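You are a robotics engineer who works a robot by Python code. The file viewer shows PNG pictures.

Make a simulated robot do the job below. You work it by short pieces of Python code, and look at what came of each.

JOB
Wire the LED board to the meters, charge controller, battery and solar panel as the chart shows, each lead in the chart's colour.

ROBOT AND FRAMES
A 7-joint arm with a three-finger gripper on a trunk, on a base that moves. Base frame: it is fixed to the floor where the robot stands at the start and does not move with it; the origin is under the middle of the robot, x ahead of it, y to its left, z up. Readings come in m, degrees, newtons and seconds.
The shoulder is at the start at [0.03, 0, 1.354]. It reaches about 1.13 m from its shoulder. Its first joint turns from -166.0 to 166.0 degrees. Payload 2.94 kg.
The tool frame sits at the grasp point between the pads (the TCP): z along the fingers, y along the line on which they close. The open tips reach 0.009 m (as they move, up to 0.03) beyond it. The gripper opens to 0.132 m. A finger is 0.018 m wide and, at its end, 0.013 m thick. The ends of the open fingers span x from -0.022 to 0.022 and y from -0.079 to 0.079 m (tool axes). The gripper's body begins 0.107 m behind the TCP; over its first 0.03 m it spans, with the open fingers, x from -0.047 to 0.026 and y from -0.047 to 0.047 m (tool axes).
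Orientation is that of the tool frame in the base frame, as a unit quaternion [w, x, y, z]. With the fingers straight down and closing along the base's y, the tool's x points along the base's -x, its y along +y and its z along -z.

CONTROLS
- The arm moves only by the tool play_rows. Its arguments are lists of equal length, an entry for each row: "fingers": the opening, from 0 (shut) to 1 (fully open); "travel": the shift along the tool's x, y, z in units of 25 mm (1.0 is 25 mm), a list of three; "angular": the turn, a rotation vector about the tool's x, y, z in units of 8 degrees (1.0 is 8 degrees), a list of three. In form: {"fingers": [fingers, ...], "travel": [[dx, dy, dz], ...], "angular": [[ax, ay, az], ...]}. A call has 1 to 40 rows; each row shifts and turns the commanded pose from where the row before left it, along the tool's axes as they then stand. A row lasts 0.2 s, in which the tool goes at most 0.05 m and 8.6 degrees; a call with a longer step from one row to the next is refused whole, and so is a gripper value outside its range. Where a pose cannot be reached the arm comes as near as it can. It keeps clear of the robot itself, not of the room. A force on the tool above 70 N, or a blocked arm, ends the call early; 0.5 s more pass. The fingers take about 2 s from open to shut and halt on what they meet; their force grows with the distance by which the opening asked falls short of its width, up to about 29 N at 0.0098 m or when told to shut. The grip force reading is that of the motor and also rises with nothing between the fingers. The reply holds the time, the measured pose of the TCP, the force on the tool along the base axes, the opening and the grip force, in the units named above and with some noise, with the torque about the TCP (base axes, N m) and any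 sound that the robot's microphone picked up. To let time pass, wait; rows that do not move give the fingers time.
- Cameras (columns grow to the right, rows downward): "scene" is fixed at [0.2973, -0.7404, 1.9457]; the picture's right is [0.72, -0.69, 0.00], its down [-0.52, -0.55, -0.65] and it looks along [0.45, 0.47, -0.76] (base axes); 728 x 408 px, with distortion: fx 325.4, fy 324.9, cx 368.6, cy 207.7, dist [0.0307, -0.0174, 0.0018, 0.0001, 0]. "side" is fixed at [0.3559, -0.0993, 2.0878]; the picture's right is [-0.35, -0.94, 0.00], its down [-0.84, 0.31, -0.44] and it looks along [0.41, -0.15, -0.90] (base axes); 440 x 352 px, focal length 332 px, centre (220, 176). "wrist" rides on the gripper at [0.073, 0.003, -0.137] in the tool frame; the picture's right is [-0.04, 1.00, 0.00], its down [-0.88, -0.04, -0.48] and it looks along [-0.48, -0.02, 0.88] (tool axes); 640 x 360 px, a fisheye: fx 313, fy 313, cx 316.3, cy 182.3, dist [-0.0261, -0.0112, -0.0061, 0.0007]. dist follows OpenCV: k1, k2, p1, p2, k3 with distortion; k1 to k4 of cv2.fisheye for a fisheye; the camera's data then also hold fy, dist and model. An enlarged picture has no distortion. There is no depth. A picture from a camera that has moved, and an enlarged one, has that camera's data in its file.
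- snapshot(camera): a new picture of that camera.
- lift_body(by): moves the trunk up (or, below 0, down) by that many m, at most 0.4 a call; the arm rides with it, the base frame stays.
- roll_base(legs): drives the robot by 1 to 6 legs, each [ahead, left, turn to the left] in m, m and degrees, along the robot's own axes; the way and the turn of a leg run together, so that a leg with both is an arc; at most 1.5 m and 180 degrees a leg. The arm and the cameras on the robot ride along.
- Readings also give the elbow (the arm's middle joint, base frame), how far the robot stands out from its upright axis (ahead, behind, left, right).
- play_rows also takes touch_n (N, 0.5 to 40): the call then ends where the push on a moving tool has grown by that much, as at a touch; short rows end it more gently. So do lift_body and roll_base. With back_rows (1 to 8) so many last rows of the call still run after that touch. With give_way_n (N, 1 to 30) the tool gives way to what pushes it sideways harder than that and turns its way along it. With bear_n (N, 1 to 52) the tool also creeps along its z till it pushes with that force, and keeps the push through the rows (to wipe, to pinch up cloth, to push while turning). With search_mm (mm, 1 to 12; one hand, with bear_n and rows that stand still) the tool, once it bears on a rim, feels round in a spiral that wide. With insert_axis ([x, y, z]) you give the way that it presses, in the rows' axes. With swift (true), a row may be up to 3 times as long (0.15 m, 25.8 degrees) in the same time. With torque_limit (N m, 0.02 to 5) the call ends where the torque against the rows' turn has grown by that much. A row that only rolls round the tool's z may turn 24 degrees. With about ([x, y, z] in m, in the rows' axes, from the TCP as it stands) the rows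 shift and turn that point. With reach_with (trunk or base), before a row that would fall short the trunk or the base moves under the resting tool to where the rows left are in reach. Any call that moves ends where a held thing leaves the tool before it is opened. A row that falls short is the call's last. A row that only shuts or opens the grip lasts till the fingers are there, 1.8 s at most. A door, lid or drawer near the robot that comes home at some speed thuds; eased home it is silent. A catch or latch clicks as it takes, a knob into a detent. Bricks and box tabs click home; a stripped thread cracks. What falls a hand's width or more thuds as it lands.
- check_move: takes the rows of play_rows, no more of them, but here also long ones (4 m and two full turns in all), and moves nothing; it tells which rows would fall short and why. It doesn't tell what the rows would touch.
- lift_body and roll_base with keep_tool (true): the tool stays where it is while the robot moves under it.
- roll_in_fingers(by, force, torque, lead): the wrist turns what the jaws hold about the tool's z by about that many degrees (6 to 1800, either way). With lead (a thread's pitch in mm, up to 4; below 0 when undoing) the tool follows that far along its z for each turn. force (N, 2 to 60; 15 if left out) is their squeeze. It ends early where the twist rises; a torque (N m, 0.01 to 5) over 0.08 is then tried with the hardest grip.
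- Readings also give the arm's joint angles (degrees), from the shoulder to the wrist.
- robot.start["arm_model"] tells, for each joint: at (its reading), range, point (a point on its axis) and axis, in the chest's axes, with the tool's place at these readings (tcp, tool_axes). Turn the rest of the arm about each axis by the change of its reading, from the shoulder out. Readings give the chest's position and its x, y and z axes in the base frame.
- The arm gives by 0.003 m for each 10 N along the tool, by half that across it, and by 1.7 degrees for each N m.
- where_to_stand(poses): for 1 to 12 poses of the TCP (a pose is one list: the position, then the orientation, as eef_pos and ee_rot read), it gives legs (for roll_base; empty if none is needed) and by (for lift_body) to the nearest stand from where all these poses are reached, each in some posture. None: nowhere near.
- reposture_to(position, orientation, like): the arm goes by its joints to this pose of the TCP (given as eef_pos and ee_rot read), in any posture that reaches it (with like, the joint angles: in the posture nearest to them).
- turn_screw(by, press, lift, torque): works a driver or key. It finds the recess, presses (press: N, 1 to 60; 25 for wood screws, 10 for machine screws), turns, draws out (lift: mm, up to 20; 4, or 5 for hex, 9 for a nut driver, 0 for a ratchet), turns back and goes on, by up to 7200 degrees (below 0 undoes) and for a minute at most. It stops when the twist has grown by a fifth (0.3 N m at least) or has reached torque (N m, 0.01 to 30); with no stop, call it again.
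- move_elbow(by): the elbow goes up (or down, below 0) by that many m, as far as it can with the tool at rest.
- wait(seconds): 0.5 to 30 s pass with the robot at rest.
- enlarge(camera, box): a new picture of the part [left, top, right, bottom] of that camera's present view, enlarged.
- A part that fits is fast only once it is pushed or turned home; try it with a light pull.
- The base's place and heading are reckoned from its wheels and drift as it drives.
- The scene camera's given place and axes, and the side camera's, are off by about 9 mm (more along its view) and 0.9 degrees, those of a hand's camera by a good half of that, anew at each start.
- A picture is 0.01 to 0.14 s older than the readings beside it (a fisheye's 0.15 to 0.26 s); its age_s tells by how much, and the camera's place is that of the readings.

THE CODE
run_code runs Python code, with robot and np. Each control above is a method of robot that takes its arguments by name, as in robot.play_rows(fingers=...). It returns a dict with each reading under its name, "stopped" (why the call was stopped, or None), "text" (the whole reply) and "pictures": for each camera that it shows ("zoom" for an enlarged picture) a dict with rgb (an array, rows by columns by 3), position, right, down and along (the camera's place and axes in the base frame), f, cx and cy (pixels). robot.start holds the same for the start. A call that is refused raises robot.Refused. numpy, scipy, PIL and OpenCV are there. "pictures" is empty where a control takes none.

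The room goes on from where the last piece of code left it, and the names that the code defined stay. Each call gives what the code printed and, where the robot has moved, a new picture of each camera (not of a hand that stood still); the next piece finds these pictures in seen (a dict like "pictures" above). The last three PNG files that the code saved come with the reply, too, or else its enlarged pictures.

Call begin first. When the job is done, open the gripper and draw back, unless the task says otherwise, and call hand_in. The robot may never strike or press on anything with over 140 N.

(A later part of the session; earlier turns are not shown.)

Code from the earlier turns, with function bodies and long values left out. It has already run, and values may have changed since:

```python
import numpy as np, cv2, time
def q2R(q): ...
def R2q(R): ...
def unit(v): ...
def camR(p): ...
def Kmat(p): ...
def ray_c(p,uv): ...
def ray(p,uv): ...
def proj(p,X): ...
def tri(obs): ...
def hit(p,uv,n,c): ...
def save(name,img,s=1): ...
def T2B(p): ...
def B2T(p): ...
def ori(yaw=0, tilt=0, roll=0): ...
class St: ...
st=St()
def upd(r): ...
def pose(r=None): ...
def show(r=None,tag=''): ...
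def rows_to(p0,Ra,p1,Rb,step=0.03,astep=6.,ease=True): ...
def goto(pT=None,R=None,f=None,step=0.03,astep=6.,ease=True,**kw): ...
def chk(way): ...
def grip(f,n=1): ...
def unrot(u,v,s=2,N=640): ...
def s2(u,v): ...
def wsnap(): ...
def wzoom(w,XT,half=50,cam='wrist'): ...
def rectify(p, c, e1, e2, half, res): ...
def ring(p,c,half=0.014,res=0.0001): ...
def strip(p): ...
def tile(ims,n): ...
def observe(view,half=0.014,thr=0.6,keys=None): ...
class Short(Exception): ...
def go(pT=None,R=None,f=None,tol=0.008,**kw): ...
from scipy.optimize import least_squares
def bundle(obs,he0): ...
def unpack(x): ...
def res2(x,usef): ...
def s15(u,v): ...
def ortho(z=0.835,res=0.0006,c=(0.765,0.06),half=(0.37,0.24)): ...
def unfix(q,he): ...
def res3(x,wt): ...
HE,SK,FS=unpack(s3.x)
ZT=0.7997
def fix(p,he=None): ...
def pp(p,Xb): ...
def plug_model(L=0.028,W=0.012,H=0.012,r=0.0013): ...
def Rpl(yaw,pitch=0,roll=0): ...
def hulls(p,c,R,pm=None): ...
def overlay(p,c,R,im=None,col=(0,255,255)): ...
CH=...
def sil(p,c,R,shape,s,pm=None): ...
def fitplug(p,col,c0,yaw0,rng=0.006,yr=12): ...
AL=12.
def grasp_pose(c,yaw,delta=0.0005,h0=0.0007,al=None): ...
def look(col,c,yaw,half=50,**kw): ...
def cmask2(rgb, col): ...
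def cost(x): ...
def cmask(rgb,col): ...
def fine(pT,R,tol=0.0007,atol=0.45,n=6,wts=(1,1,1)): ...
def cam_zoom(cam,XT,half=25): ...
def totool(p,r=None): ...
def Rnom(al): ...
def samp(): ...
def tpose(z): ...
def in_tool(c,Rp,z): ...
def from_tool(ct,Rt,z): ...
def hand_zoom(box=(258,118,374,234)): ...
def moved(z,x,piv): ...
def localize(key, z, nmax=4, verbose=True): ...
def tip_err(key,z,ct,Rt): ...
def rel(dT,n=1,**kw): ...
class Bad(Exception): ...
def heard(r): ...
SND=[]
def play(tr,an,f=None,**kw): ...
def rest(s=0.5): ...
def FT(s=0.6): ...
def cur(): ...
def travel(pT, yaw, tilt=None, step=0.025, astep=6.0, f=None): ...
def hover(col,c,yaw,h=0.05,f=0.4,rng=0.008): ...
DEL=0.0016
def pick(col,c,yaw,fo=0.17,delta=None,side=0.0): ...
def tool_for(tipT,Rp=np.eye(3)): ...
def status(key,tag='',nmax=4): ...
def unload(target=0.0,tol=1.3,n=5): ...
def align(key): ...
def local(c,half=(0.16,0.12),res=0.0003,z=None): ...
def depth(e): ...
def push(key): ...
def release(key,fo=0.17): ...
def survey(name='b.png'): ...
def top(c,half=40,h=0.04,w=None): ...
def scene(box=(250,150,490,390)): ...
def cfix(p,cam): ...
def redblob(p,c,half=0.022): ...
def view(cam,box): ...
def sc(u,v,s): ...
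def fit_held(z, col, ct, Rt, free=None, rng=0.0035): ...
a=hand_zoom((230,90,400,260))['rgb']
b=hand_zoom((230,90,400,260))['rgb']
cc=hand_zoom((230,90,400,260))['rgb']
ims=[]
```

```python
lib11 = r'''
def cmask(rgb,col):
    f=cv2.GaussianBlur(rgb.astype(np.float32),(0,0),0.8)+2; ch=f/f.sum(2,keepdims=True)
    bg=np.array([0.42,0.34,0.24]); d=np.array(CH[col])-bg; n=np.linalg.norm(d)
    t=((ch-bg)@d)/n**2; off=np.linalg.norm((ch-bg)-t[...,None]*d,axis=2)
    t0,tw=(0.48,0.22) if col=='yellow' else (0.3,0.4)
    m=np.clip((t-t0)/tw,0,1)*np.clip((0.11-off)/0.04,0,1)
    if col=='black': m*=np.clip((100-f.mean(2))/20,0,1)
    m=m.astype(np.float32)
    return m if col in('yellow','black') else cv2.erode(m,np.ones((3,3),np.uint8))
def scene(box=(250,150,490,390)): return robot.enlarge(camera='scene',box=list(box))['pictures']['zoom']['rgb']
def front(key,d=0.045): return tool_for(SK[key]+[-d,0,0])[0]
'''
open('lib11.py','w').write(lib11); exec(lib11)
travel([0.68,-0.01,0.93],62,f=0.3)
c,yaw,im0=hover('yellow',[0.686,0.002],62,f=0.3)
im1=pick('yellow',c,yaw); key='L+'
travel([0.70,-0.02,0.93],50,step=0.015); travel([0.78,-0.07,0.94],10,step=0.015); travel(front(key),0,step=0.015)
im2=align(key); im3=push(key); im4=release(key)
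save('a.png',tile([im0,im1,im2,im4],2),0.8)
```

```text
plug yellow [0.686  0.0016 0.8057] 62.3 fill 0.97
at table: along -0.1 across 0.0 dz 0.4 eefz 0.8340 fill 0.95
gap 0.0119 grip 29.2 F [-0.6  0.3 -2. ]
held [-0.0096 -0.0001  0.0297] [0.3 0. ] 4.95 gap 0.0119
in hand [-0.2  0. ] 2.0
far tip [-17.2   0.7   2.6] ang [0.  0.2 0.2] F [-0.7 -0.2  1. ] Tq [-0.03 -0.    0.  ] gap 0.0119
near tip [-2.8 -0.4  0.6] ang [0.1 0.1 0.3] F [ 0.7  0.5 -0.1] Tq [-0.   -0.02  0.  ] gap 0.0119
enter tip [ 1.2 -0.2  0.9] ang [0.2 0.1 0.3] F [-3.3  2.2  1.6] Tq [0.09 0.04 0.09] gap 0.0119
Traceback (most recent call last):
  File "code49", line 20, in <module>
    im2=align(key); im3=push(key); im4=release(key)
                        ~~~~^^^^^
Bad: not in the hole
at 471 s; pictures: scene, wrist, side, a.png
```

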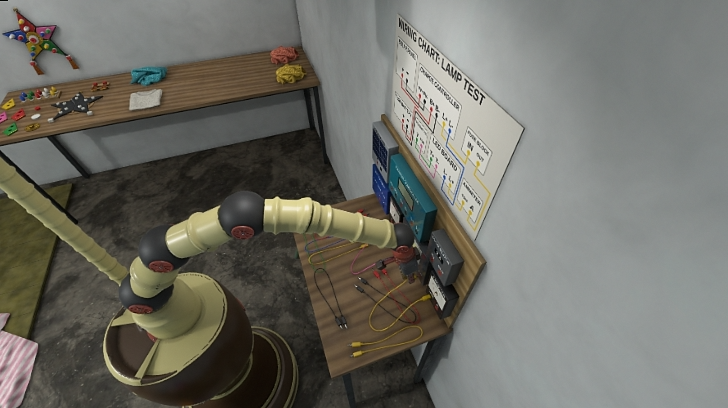

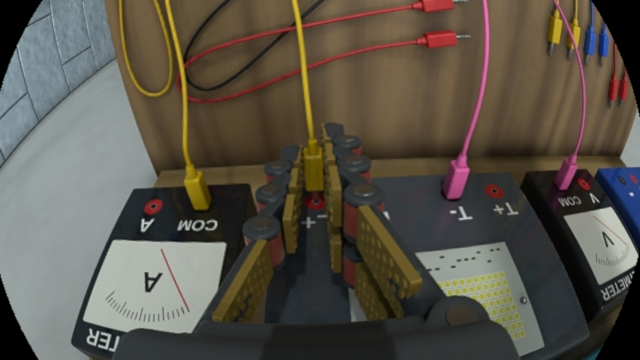

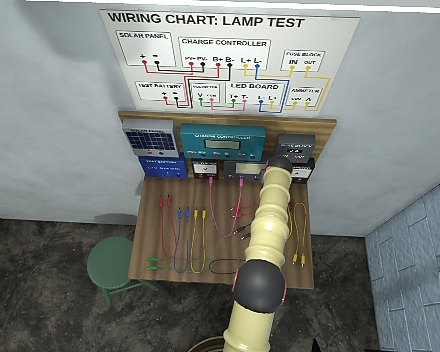

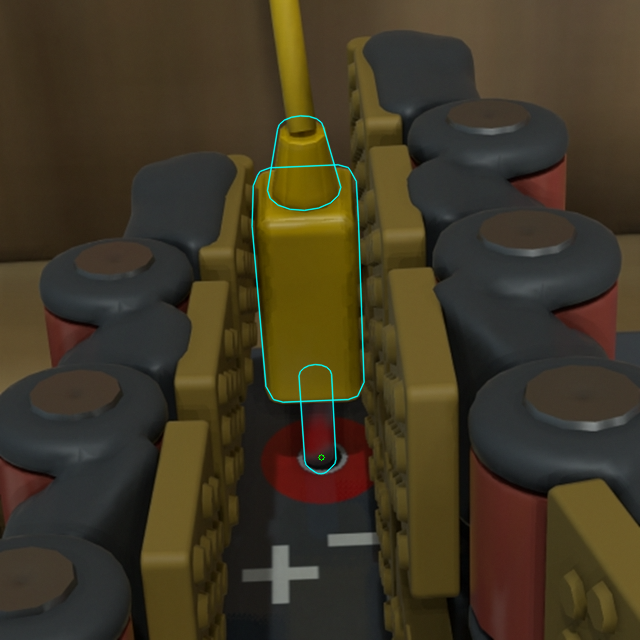

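```python
lib12 = r'''
def push(key,first=True):
    n0=len(SND); e,F=st.e,st.F
    if first:
        r=rel([0.004-e[0],0,0],8,touch_n=6); e,F,im=status(key,'enter')
    for i in range(4):
        if depth(e)>0.003: break
        if F[0]<-9: save('a.png',im); raise Bad('not in the hole')
        rel([0.002,F[1]*0.0003,F[2]*0.0003],2); e,F,im=status(key,'enter')
    if depth(e)<0.003: save('a.png',im); raise Bad('not in the hole')
    r=rel([0.006,F[1]*0.0002,F[2]*0.0002],4); F=FT()
    for i in range(10):
        if (len(SND)>n0 and F[0]<-13) or F[0]<-24: break
        r=rel([0.0025,F[1]*0.0001,F[2]*0.0001],3); F=FT()
    e,F,im=status(key,'seat'); print('depth %.1f'%(depth(e)*1000))
    if not any('snap' in h[1][0] for h in SND[n0:]) or depth(e)<0.015: save('a.png',im); raise Bad('no snap')
    return im
ZB=0.0006
'''
open('lib12.py','w').write(lib12); exec(lib12)
im3=push(key,False); im4=release(key)
save('a.png',tile([im3,im4],2),0.8)
travel([0.78,-0.10,1.05],0); om=survey()
```

```text
enter tip [3.8 0.3 1.3] ang [0.2 0.1 0.3] F [-3.   1.9  0.8] Tq [0.04 0.06 0.11] gap 0.0119
   SOUND 476.2 ['heard: snap']
seat tip [14.9  0.4  1.3] ang [ 0.1 -0.6  0.3] F [-15.5  -0.3   3.4] Tq [-0.06  0.16  0.04] gap 0.0119
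depth 16.1
pull tip [14.9  0.4  1.3] ang [ 0.1 -0.2  0.2] F [ 1.8 -0.1 -2.5] Tq [-0.05  0.09  0.05] gap 0.0119
at 500 s; pictures: scene, wrist, side, a.png, b.png
```

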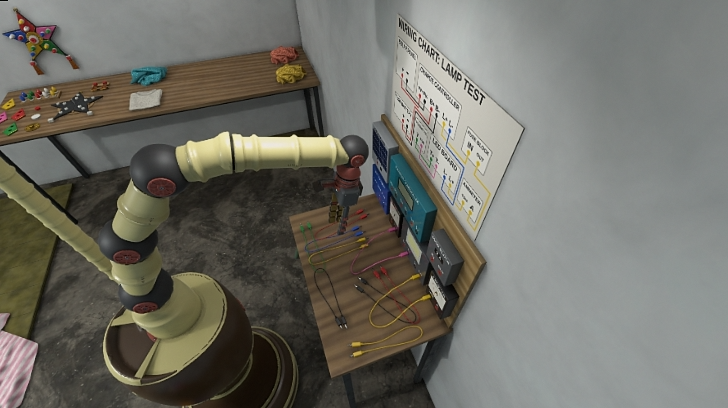

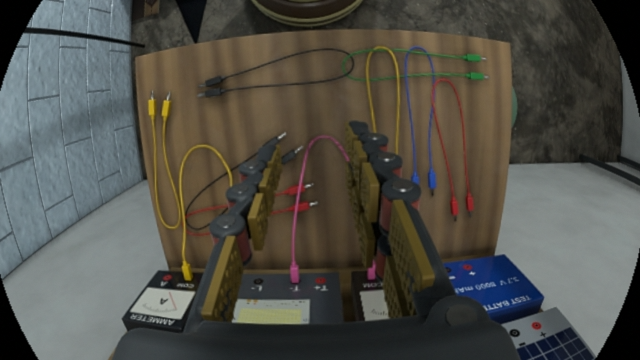

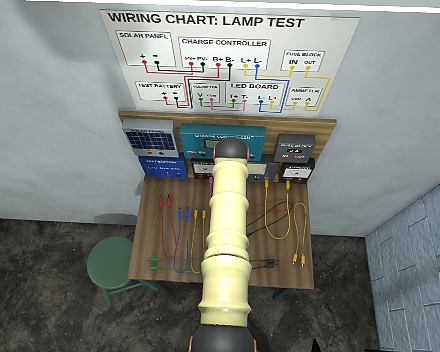

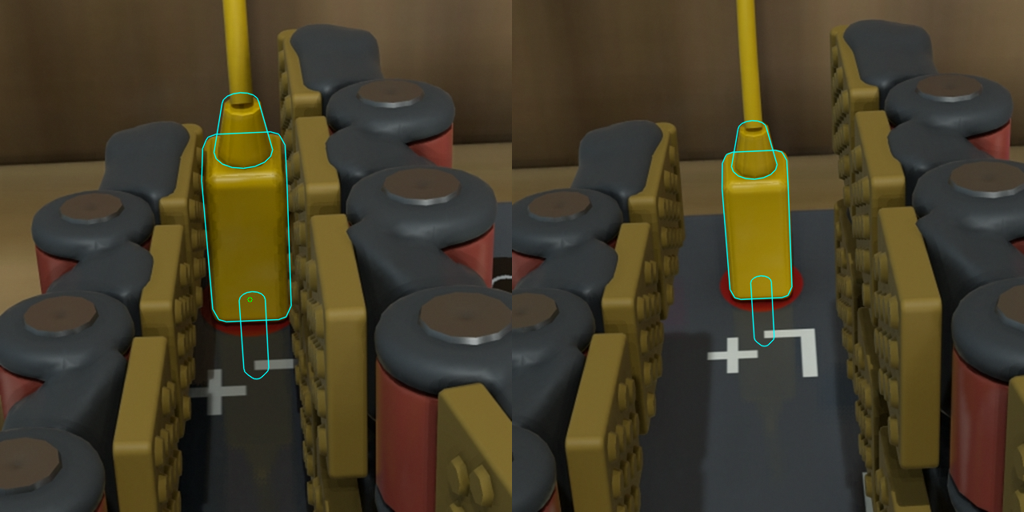

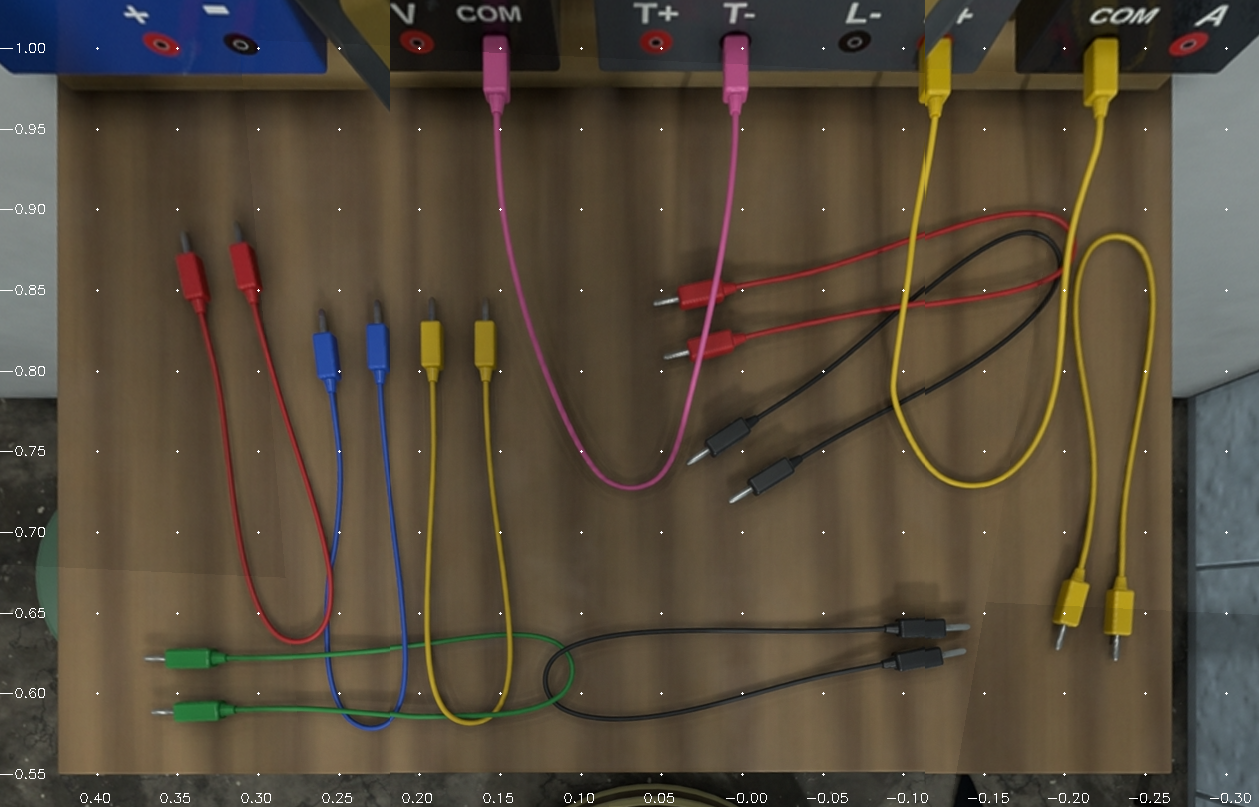

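```python
p,R=grasp_pose([0.651,-0.234,0],-181)
print(chk([([0.70,-0.15,1.05],ori(-90,0)),(p+[0,0,0.12],R),(p,R),(p+[0,0.03,0],ori(-192,12))])['text'])
travel([0.70,-0.15,1.05],-90,0,f=0.3); travel(p+[0,0,0.12],-181); print(st.r['joint angles'])
c,yaw,im0=hover('yellow',[0.651,-0.234],-181,f=0.5); print(st.r['joint angles'])
c2,yaw2,z2=look('yellow',[0.657,-0.205],-190,60)
save('a.png',tile([im0,overlay(z2,c2,Rpl(yaw2))],2))
```

```text
every row is in reach
[50.0, 25.3, 22.7, 75.8, -5.3, 66.9, 157.4]
plug yellow [ 0.6501 -0.2333  0.8057] -184.5 fill 0.754
[50.0, 28.8, 25.8, 76.1, -6.2, 60.0, 158.4]
plug yellow [ 0.6551 -0.2037  0.8057] -196.9 fill 0.657
at 510 s; pictures: scene, wrist, side, a.png
```

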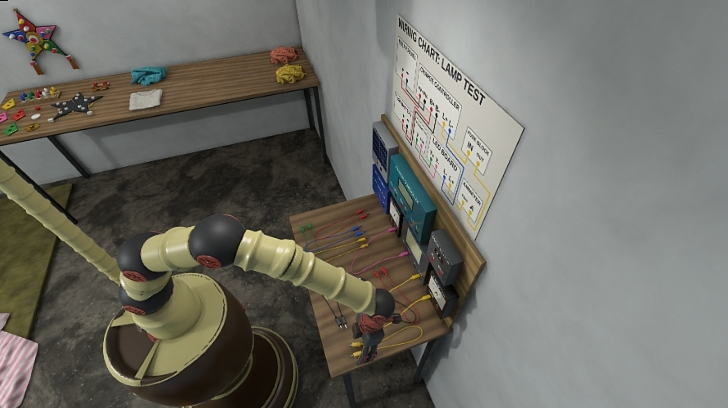

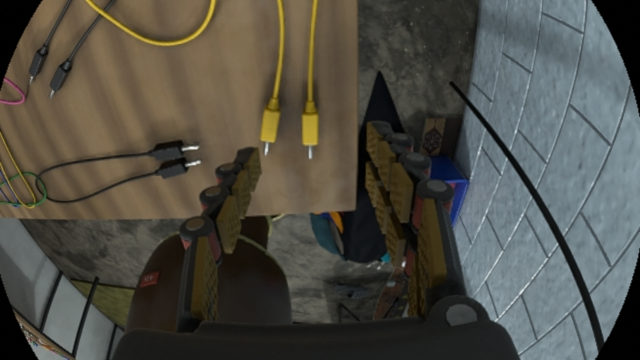

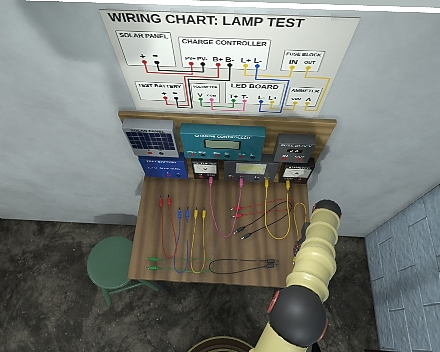

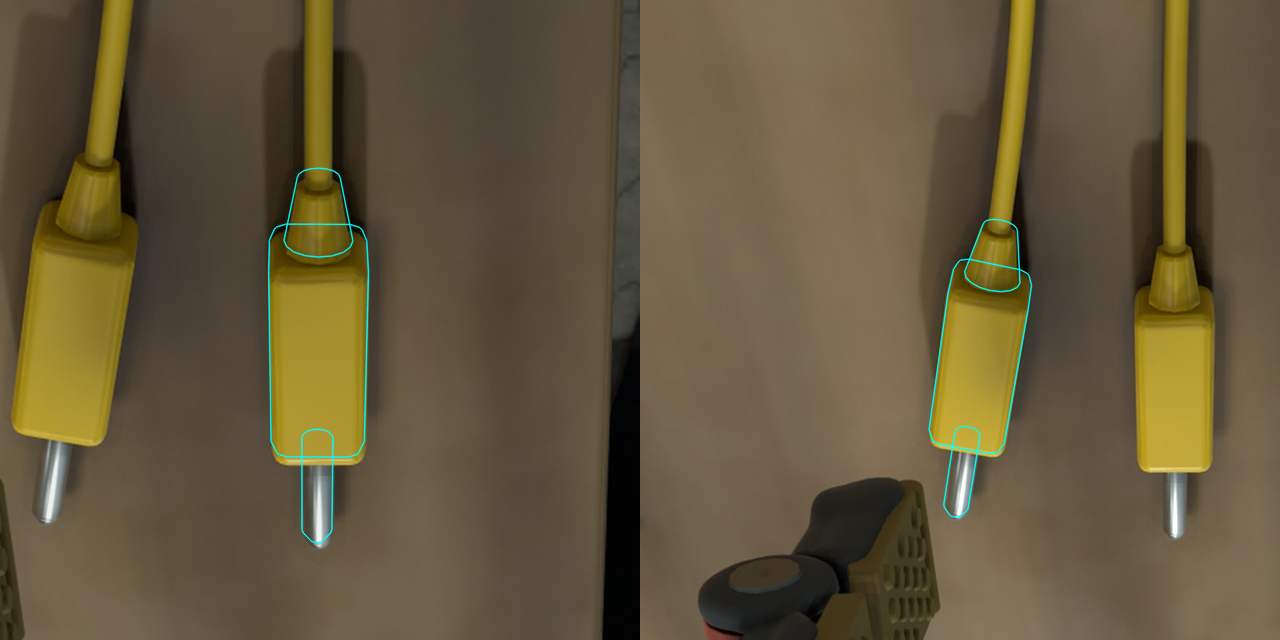

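```python
lib13 = r'''
def cmask(rgb,col):
    f=cv2.GaussianBlur(rgb.astype(np.float32),(0,0),0.8)+2; ch=f/f.sum(2,keepdims=True)
    bg=np.array([0.42,0.34,0.24]); d=np.array(CH[col])-bg; n=np.linalg.norm(d)
    t=((ch-bg)@d)/n**2; off=np.linalg.norm((ch-bg)-t[...,None]*d,axis=2)
    t0,tw=(0.36,0.2) if col=='yellow' else (0.3,0.4)
    m=np.clip((t-t0)/tw,0,1)*np.clip((0.11-off)/0.04,0,1)
    if col=='black': m*=np.clip((100-f.mean(2))/20,0,1)
    m=m.astype(np.float32)
    return m if col=='black' else cv2.erode(m,np.ones((3,3),np.uint8))
def outline(p,c,R,n=160):
    hs=hulls(p,c,R); P=[];N=[]
    for i,h in enumerate(hs[:2]):
        h=h.astype(float); h2=np.r_[h,h[:1]]; seg=np.diff(h2,axis=0); L=np.linalg.norm(seg,axis=1); s=np.r_[0,np.cumsum(L)]
        m=n if i==0 else n//3; t=(np.arange(m)+0.5)/m*s[-1]; k=np.clip(np.searchsorted(s,t)-1,0,len(L)-1)
        q=h2[k]+seg[k]*((t-s[k])/np.maximum(L[k],1e-9))[:,None]; nn=np.c_[seg[k,1],-seg[k,0]]/np.maximum(L[k],1e-9)[:,None]
        nn*=np.sign(((q-h.mean(0))*nn).sum(1))[:,None]
        keep=np.array([all(cv2.pointPolygonTest(o,(float(a[0]),float(a[1])),False)<0 for j,o in enumerate(hs) if j!=i) for a in q])
        P.append(q[keep]);N.append(nn[keep])
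    return np.concatenate(P),np.concatenate(N)
def refine(p,col,c,yaw):
    lab=cv2.cvtColor(p['rgb'].astype(np.float32)/255,cv2.COLOR_RGB2LAB); lab=cv2.GaussianBlur(lab,(0,0),1.0)
    f={'yellow':lab[...,2],'red':lab[...,1],'pink':lab[...,1]-lab[...,2],'blue':-lab[...,2],'green':-lab[...,1],'black':-2*lab[...,2]-0.3*lab[...,0]}[col].astype(np.float32)
    x=np.array([c[0]*1000,c[1]*1000,yaw]); mk=lambda x:(np.array([x[0]/1000,x[1]/1000,ZT+0.006]),Rpl(x[2]))
    sc_=p['f']/np.linalg.norm(T2B(c)-p['position'])/1000   # px per mm
    for it,w in enumerate((1.6,1.0,0.7,0.7)):
        P,N=outline(p,*mk(x)); ts=np.arange(-w*sc_-2,w*sc_+2.01,0.5)
        U=(P[:,None]+N[:,None]*ts[None,:,None]).astype(np.float32); pr=cv2.remap(f,U[...,0],U[...,1],cv2.INTER_LINEAR)
        g=pr[:,:-8]-pr[:,8:]; k=g.argmax(1); gm=g.max(1); Q=P+N*ts[4:-4][k][:,None]; ok=gm>0.3*np.percentile(gm,75)
        Q,Nn=Q[ok],N[ok]
        def rs(x):
            hs=hulls(p,*mk(x))[:2]
            return np.array([max(cv2.pointPolygonTest(h,(float(a[0]),float(a[1])),True) for h in hs) for a in Q])/sc_
        s=least_squares(lambda d:rs(x+d-1),np.ones(3),diff_step=0.02,loss='cauchy',f_scale=0.2); x=x+s.x-1
    return mk(x)[0],float(x[2]),float((np.abs(s.fun)<0.35).sum()/len(P))
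_fitplug=globals().get('_fitplug',fitplug)
def fitplug(p,col,c0,yaw0,rng=0.006,yr=12):
    c,y,q=_fitplug(p,col,c0,yaw0,rng,yr)
    return refine(p,col,c,y)
'''
open('lib13.py','w').write(lib13); exec(lib13)
t0=time.time()
c,yaw,z1=look('yellow',[0.651,-0.234],-181)
c2,yaw2,z2=look('yellow',[0.657,-0.205],-190,60)
c3,yaw3,z3=look('black',[0.64,-0.111],-89,50,rng=0.004,yr=6)
c4,yaw4,z4=look('black',[0.621,-0.108],-80,50,rng=0.004,yr=6); print(time.time()-t0)
save('a.png',tile([overlay(z1,c,Rpl(yaw)),overlay(z2,c2,Rpl(yaw2)),overlay(z3,c3,Rpl(yaw3)),overlay(z4,c4,Rpl(yaw4))],2))
```

```text
plug yellow [ 0.6489 -0.2333  0.8057] -184.2 fill 0.964
plug yellow [ 0.6546 -0.2036  0.8057] -196.3 fill 0.97
plug black [ 0.6351 -0.1098  0.8057] -103.7 fill 0.318
plug black [ 0.6196 -0.1094  0.8057] -79.1 fill 0.585
8.647705554962158
at 510 s; pictures: a.png
```

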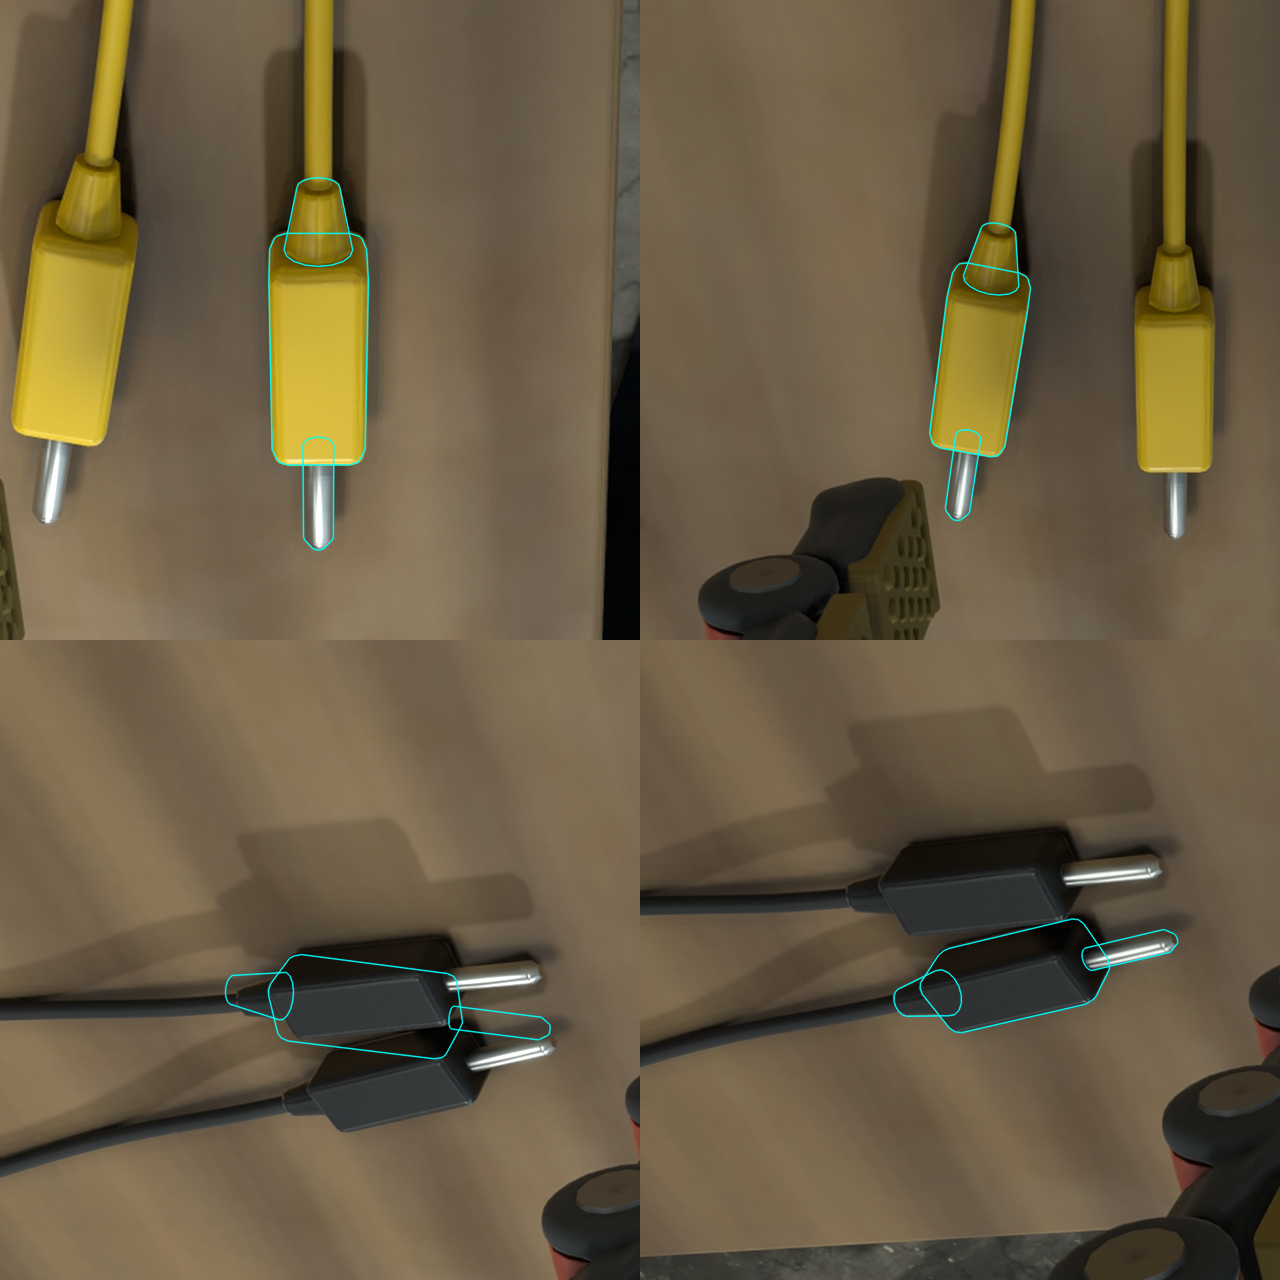

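```python
lib14 = r'''
def pick(col,c,yaw,fo=0.17,delta=None,side=0.0,ahead=0.0,qmin=0.55,lift=0.02):
    delta=DEL if delta is None else delta
    p,R=grasp_pose(c,yaw,delta); nrm=np.array([-np.sin(np.radians(yaw)),np.cos(np.radians(yaw)),0]); fw=np.array([np.cos(np.radians(yaw)),np.sin(np.radians(yaw)),0])
    grip(fo)
    travel(p+nrm*side+[0,0,0.016],yaw,step=0.012)
    def err():
        nonlocal c,yaw
        rest(); z=hand_zoom(); c,yaw,q=fitplug(z,col,c,yaw,rng=0.002,yr=0)
        pt,Rt_=tpose(z); pz=0.5*(B2T(pt)[2]+cur()[0][2])
        e=grasp_pose(c,yaw,delta)[0]+nrm*side-B2T(pt); e[2]=p[2]-pz
        if q<qmin or np.abs(e[:2]).max()>0.006: save('a.png',overlay(z,c,Rpl(yaw))); raise Bad('pick look %s %.2f'%(e,q))
        return e,z,q
    e,z,q=err()
    rel(np.array([e[0],e[1],0])+fw*ahead,1 if abs(ahead)<0.004 else 3); rel([0,0,e[2]+0.003],3,touch_n=4)
    if st.r['stopped']: save('a.png',hand_zoom()['rgb']); show(); raise Bad('early touch')
    if ahead: rel(-fw*ahead,5,touch_n=4)
    for k in range(3):
        e,z,q=err()
        if abs(e@fw)>0.0006 or abs(e@nrm)>0.001: rel([e[0]*0.9,e[1]*0.9,0])
        r=rel([0,0,-0.008],10,touch_n=2.5)
        if not r['stopped']: show(); raise Bad('no table')
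        e,z,q=err()
        pt,Rt_=tpose(z); dz=(p[2]-0.0005)-B2T(pt)[2]; ez=cur()[0][2]; z=dict(z,position=z['position']+[0,0,dz*0.8])
        c,yaw,q=refine(z,col,c+np.array([fw[0],fw[1],0])*dz*0.7,yaw); e=grasp_pose(c,yaw,delta)[0]+nrm*side-B2T(tpose(z)[0])
        print('at table: along %.1f across %.1f dz %.1f eefz %.4f fit %.2f'%(e@fw*1000,e@nrm*1000,dz*1000,ez,q))
        if ez-dz>p[2]*1+0.0045: save('a.png',overlay(z,c,Rpl(yaw))); raise Bad('stands too high')
        if abs(e@fw)<0.001 and abs(e@nrm)<0.002: break
        if k<2: rel([0,0,0.004],2)
    ct,Rt=in_tool(c,Rpl(yaw),z); ct[1]=0; Rt=Rnom(AL)
    r=grip(0.0); print('gap',r['finger_gap'],'grip',r['grip_force'],'F',B2T(r['ft_force']).round(1))
    rel([0,0,0.006],3); rel([0,0,lift],3); r=rest()
    z=hand_zoom(); ct,Rt,x,q,im=fit_held(z,col,ct,Rt); print('held',ct,x.round(1),round(q,2),'gap',r['finger_gap'])
    st.ct,st.Rt,st.col=ct,Rt,col
    if not 0.0105<r['finger_gap']<0.013 or q<0.5 or abs(x[0])>2.2: save('a.png',im); raise Bad('grip')
    return im
'''
open('lib14.py','w').write(lib14); exec(lib14)
im1=pick('yellow',c,yaw,fo=0.16,side=0.002,ahead=0.02); print(st.r['joint angles'])
travel([0.70,-0.225,0.98],-170,step=0.012); travel([0.76,-0.22,1.12],-110,step=0.012); rest(); a=scene((310,240,460,380))
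travel([0.80,-0.215,1.15],0,step=0.012); rest(); b=scene((310,240,460,380))
save('a.png',im1); save('b.png',tile([a,b],2))
```

```text
at table: along -0.4 across -0.2 dz 0.9 eefz 0.8327 fit 0.96
gap 0.012 grip 29.6 F [ 0.  -1.1 -0.8]
held [-0.0092 -0.0001  0.03  ] [0.3 0. ] 5.53 gap 0.012
[50.4, 30.5, 26.6, 75.4, -5.3, 58.4, 160.7]
at 537 s; pictures: scene, wrist, side, a.png, b.png
```

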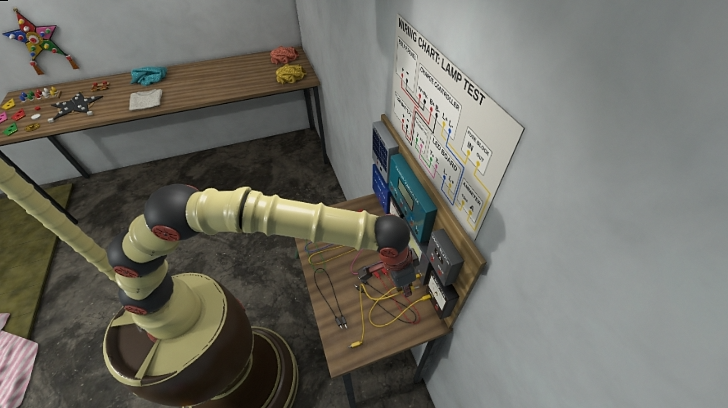

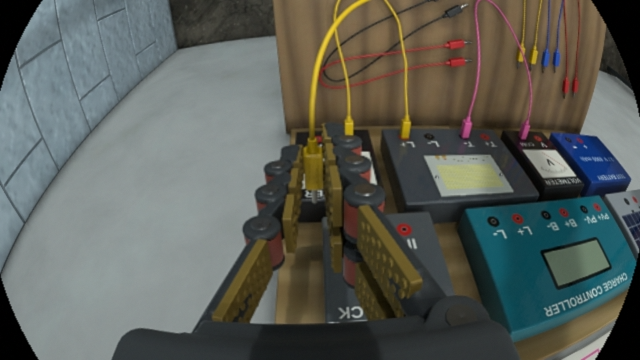

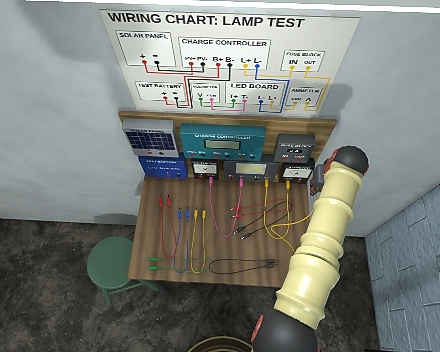

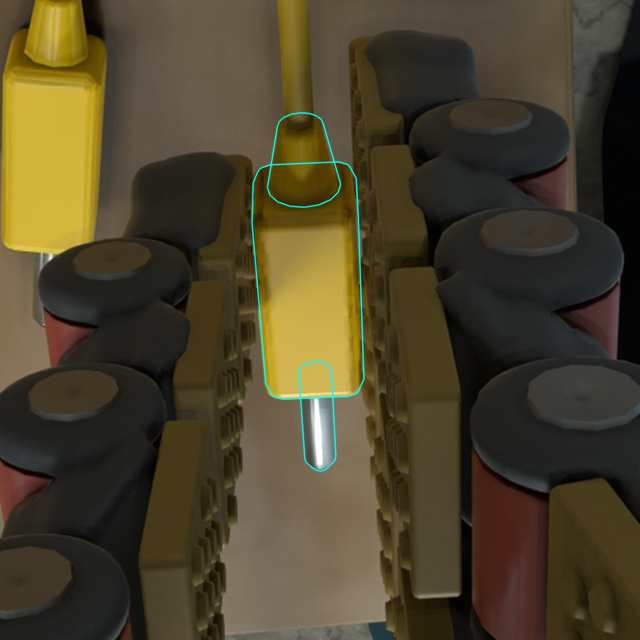

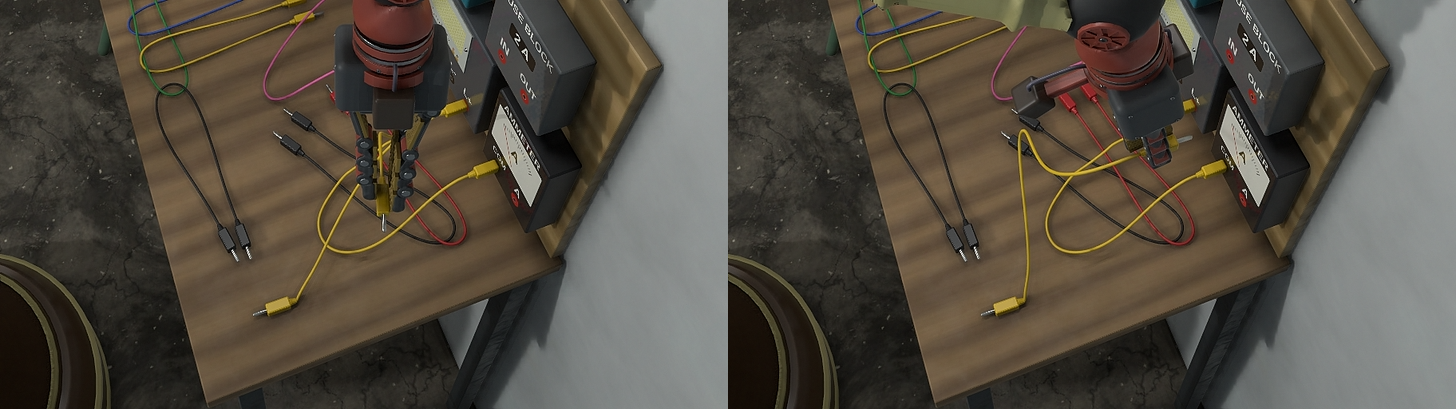

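```python
key='A'
travel([0.84,-0.225,1.03],0,step=0.012); travel(front(key)+[0,-0.004,0],0,step=0.012); rest(); b=scene((310,240,460,380)); save('b.png',b,1.5)
im2=align(key); im3=push(key); im4=release(key)
save('a.png',tile([im2,im3,im4],3),0.7)
travel([0.82,-0.21,1.06],0); travel([0.68,-0.17,1.08],0,-10,f=0.7); rest(); save('c.png',local([0.70,-0.13],(0.16,0.15),0.00035))
```

```text
in hand [-0.2  0. ] 2.2
far tip [-15.8   0.6   1.8] ang [-0.3 -0.1 -0.2] F [0.4 0.2 0.4] Tq [ 0.02 -0.    0.02] gap 0.012
near tip [-3.3  1.3  0.6] ang [-0.1 -0.1 -0.1] F [-0.6 -0.5  0.2] Tq [ 0.   -0.01  0.02] gap 0.012
near tip [-3.1  0.1  0.5] ang [-0.3 -0.1 -0.2] F [ 0.5 -0.3  1.3] Tq [-0.    0.01  0.01] gap 0.012
enter tip [ 3.5  0.5 -0.2] ang [-0.1 -0.1 -0.1] F [-0.8  0.8  0.9] Tq [ 0.06 -0.01  0.07] gap 0.012
   SOUND 556.0 ['heard: snap']
seat tip [15.8  0.1 -0.3] ang [-0.  -1.   0.2] F [-16.8   3.2   4.7] Tq [0.09 0.24 0.13] gap 0.012
depth 15.6
pull tip [16.1  0.2 -0.4] ang [-0.1 -0.1  0.1] F [ 3.1  2.2 -2.8] Tq [0.05 0.04 0.08] gap 0.012
at 575 s; pictures: scene, wrist, side, b.png, a.png, c.png
```

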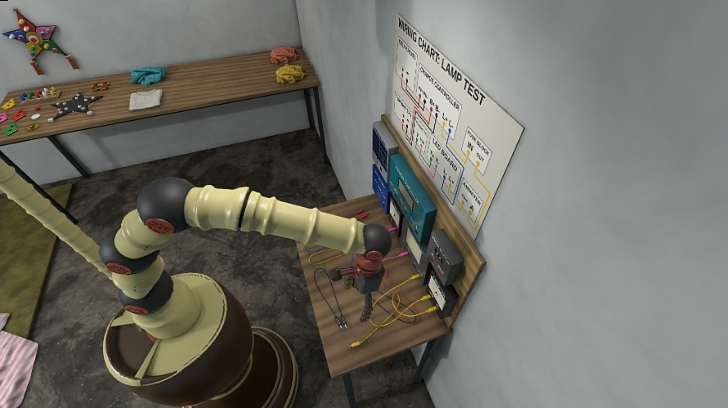

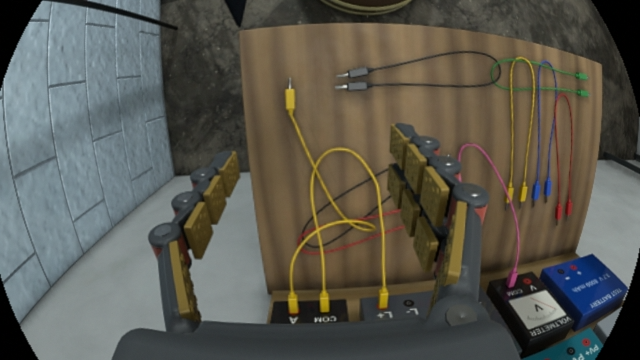

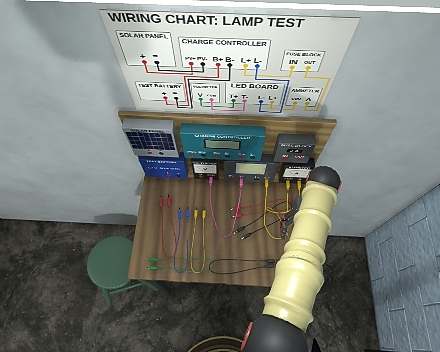

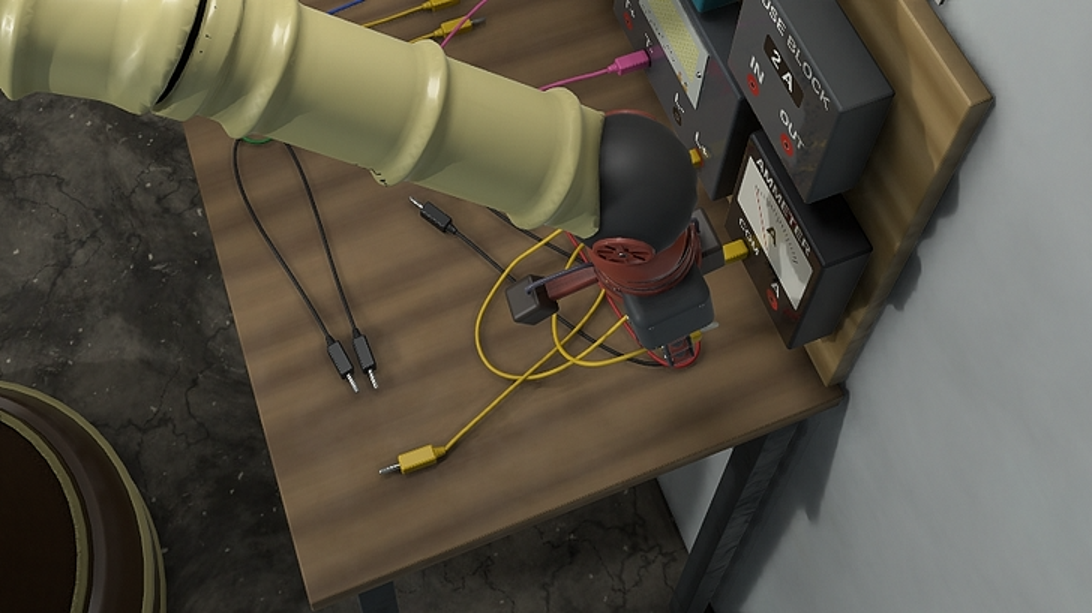

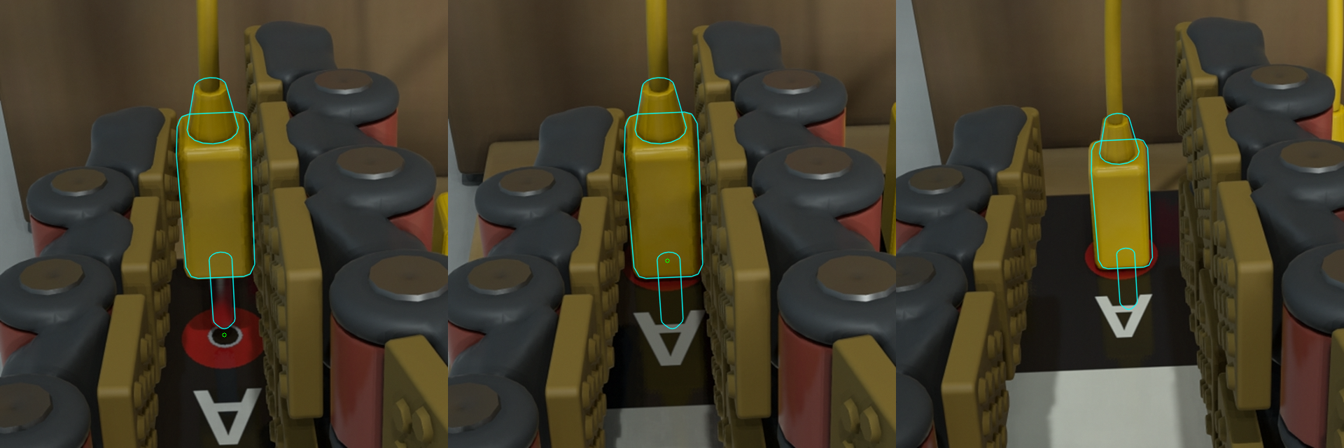

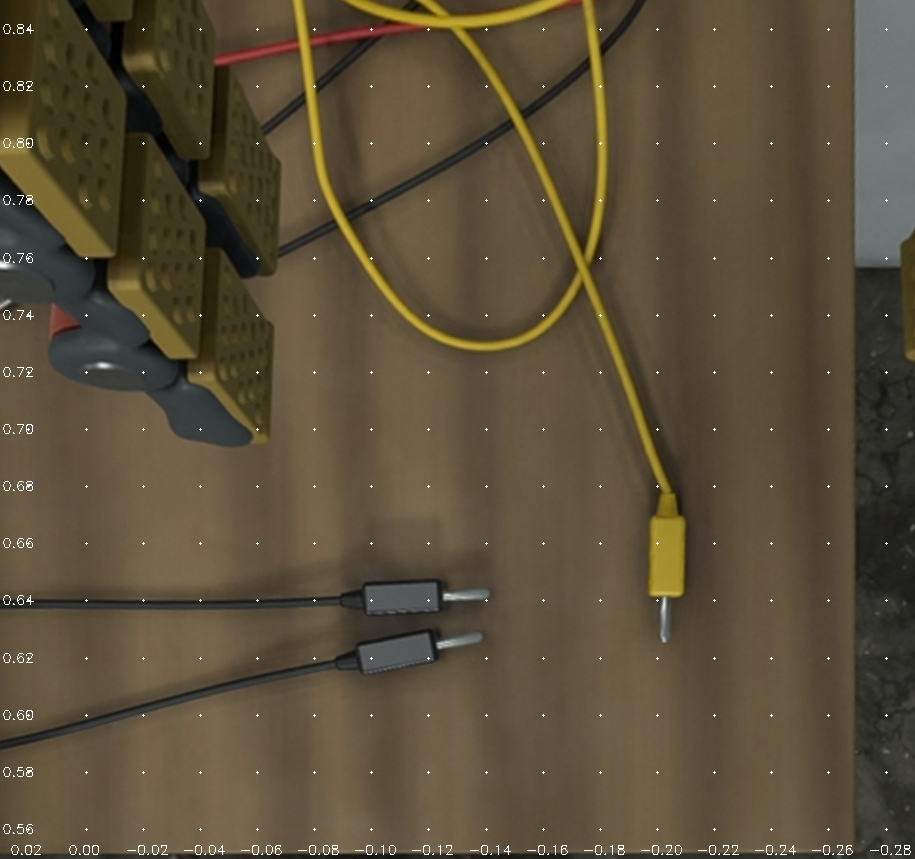

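```python
travel([0.67,-0.203,1.0],-183,f=0.3)
c,yaw,im0=hover('yellow',[0.655,-0.203],-183,f=0.3)
im1=pick('yellow',c,yaw); key='OUT'
travel([0.66,-0.21,0.98],-160,step=0.012); travel([0.70,-0.22,1.08],-90,step=0.012); travel([0.78,-0.19,1.10],-10,step=0.012); travel(front(key),0,step=0.012); rest()
b=scene((310,220,470,370)); save('b.png',b,1.5)
im2=align(key); im3=push(key); im4=release(key)
save('a.png',tile([im1,im2,im3,im4],2),0.7)
```

```text
plug yellow [ 0.6542 -0.2021  0.8057] -181.6 fill 0.964
at table: along 0.7 across -0.2 dz 0.1 eefz 0.8328 fit 0.96
gap 0.0124 grip 27.7 F [-0.3  0.1 -0.2]
held [-0.009  -0.0001  0.0302] [-0.9  0. ] 4.96 gap 0.0124
in hand [-0.  0.] 5.22
far tip [-17.   -0.4   0.4] ang [-0.1  0.1  0.1] F [-1.   0.  -0.7] Tq [-0.01  0.01 -0.02] gap 0.0124
near tip [-3.4  1.4  0.9] ang [-0.1  0.1  0.1] F [-0.1 -0.6  0.4] Tq [ 0.02 -0.02  0.01] gap 0.0124
near tip [-4.1  0.4  0.9] ang [-0.1  0.1  0.1] F [-0.5 -0.2  0. ] Tq [-0.03 -0.03 -0.01] gap 0.0124
enter tip [2.9 0.4 1. ] ang [-0.1  0.1  0.2] F [-0.7  2.1  0.5] Tq [ 0.04 -0.02  0.06] gap 0.0124
   SOUND 621.9 ['heard: snap']
seat tip [15.6  0.6  0.7] ang [ 0.1 -0.7  0.1] F [-13.4  -0.9   1.1] Tq [-0.03  0.27  0.06] gap 0.0124
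depth 16.3
pull tip [15.5  0.5  0.9] ang [-0.1 -0.  -0. ] F [ 3.2 -1.1 -2.1] Tq [-0.04 -0.04  0.  ] gap 0.0124
at 633 s; pictures: scene, wrist, side, b.png, a.png
```

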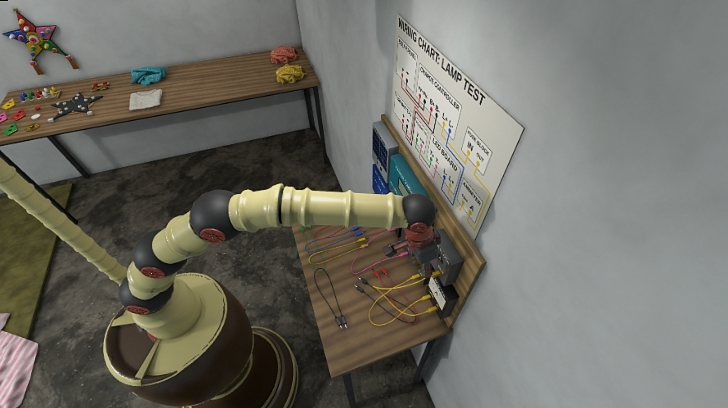

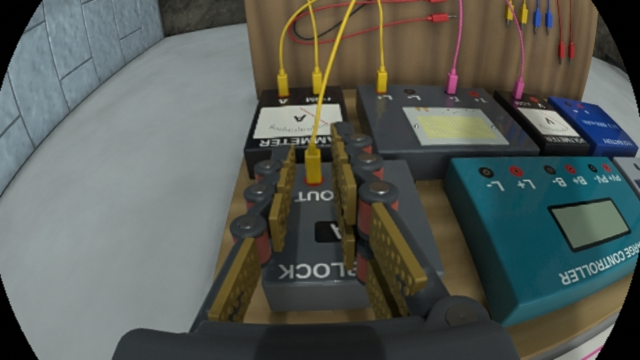

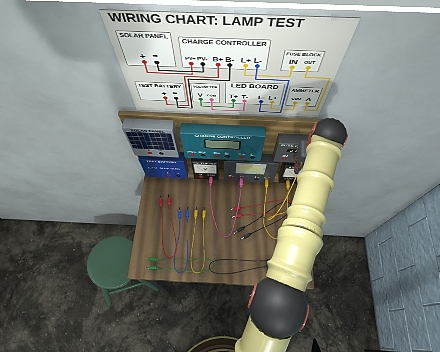

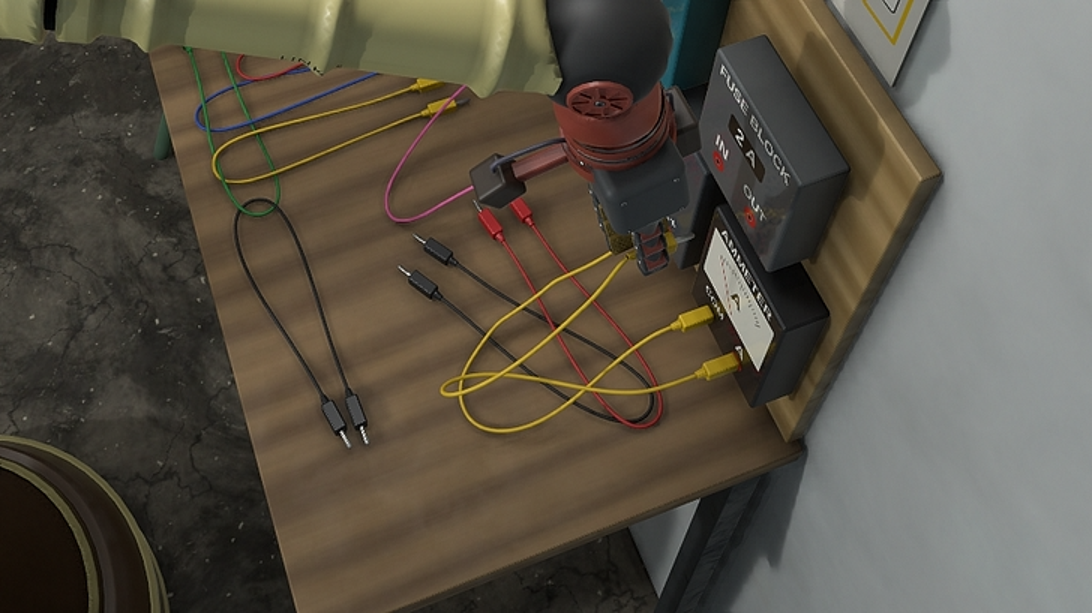

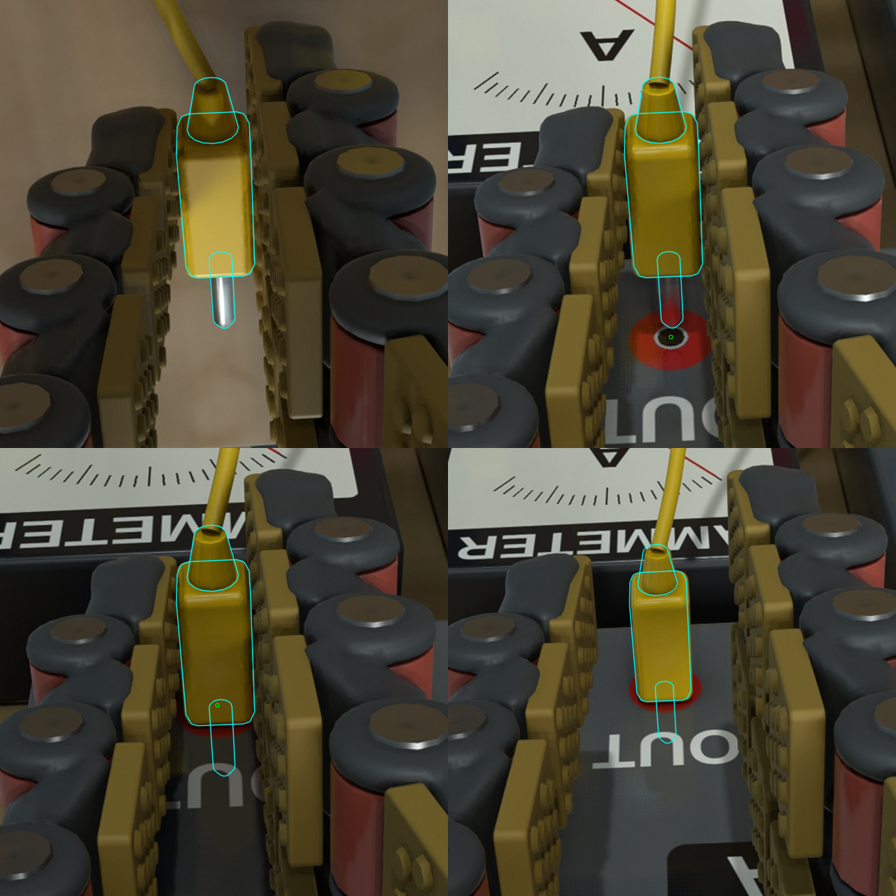

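```python
travel([0.80,-0.15,1.18],0); om=survey(); save('a.png',scene((285,200,465,360)),1.7)
```

```text
at 642 s; pictures: scene, wrist, side, b.png, a.png
```

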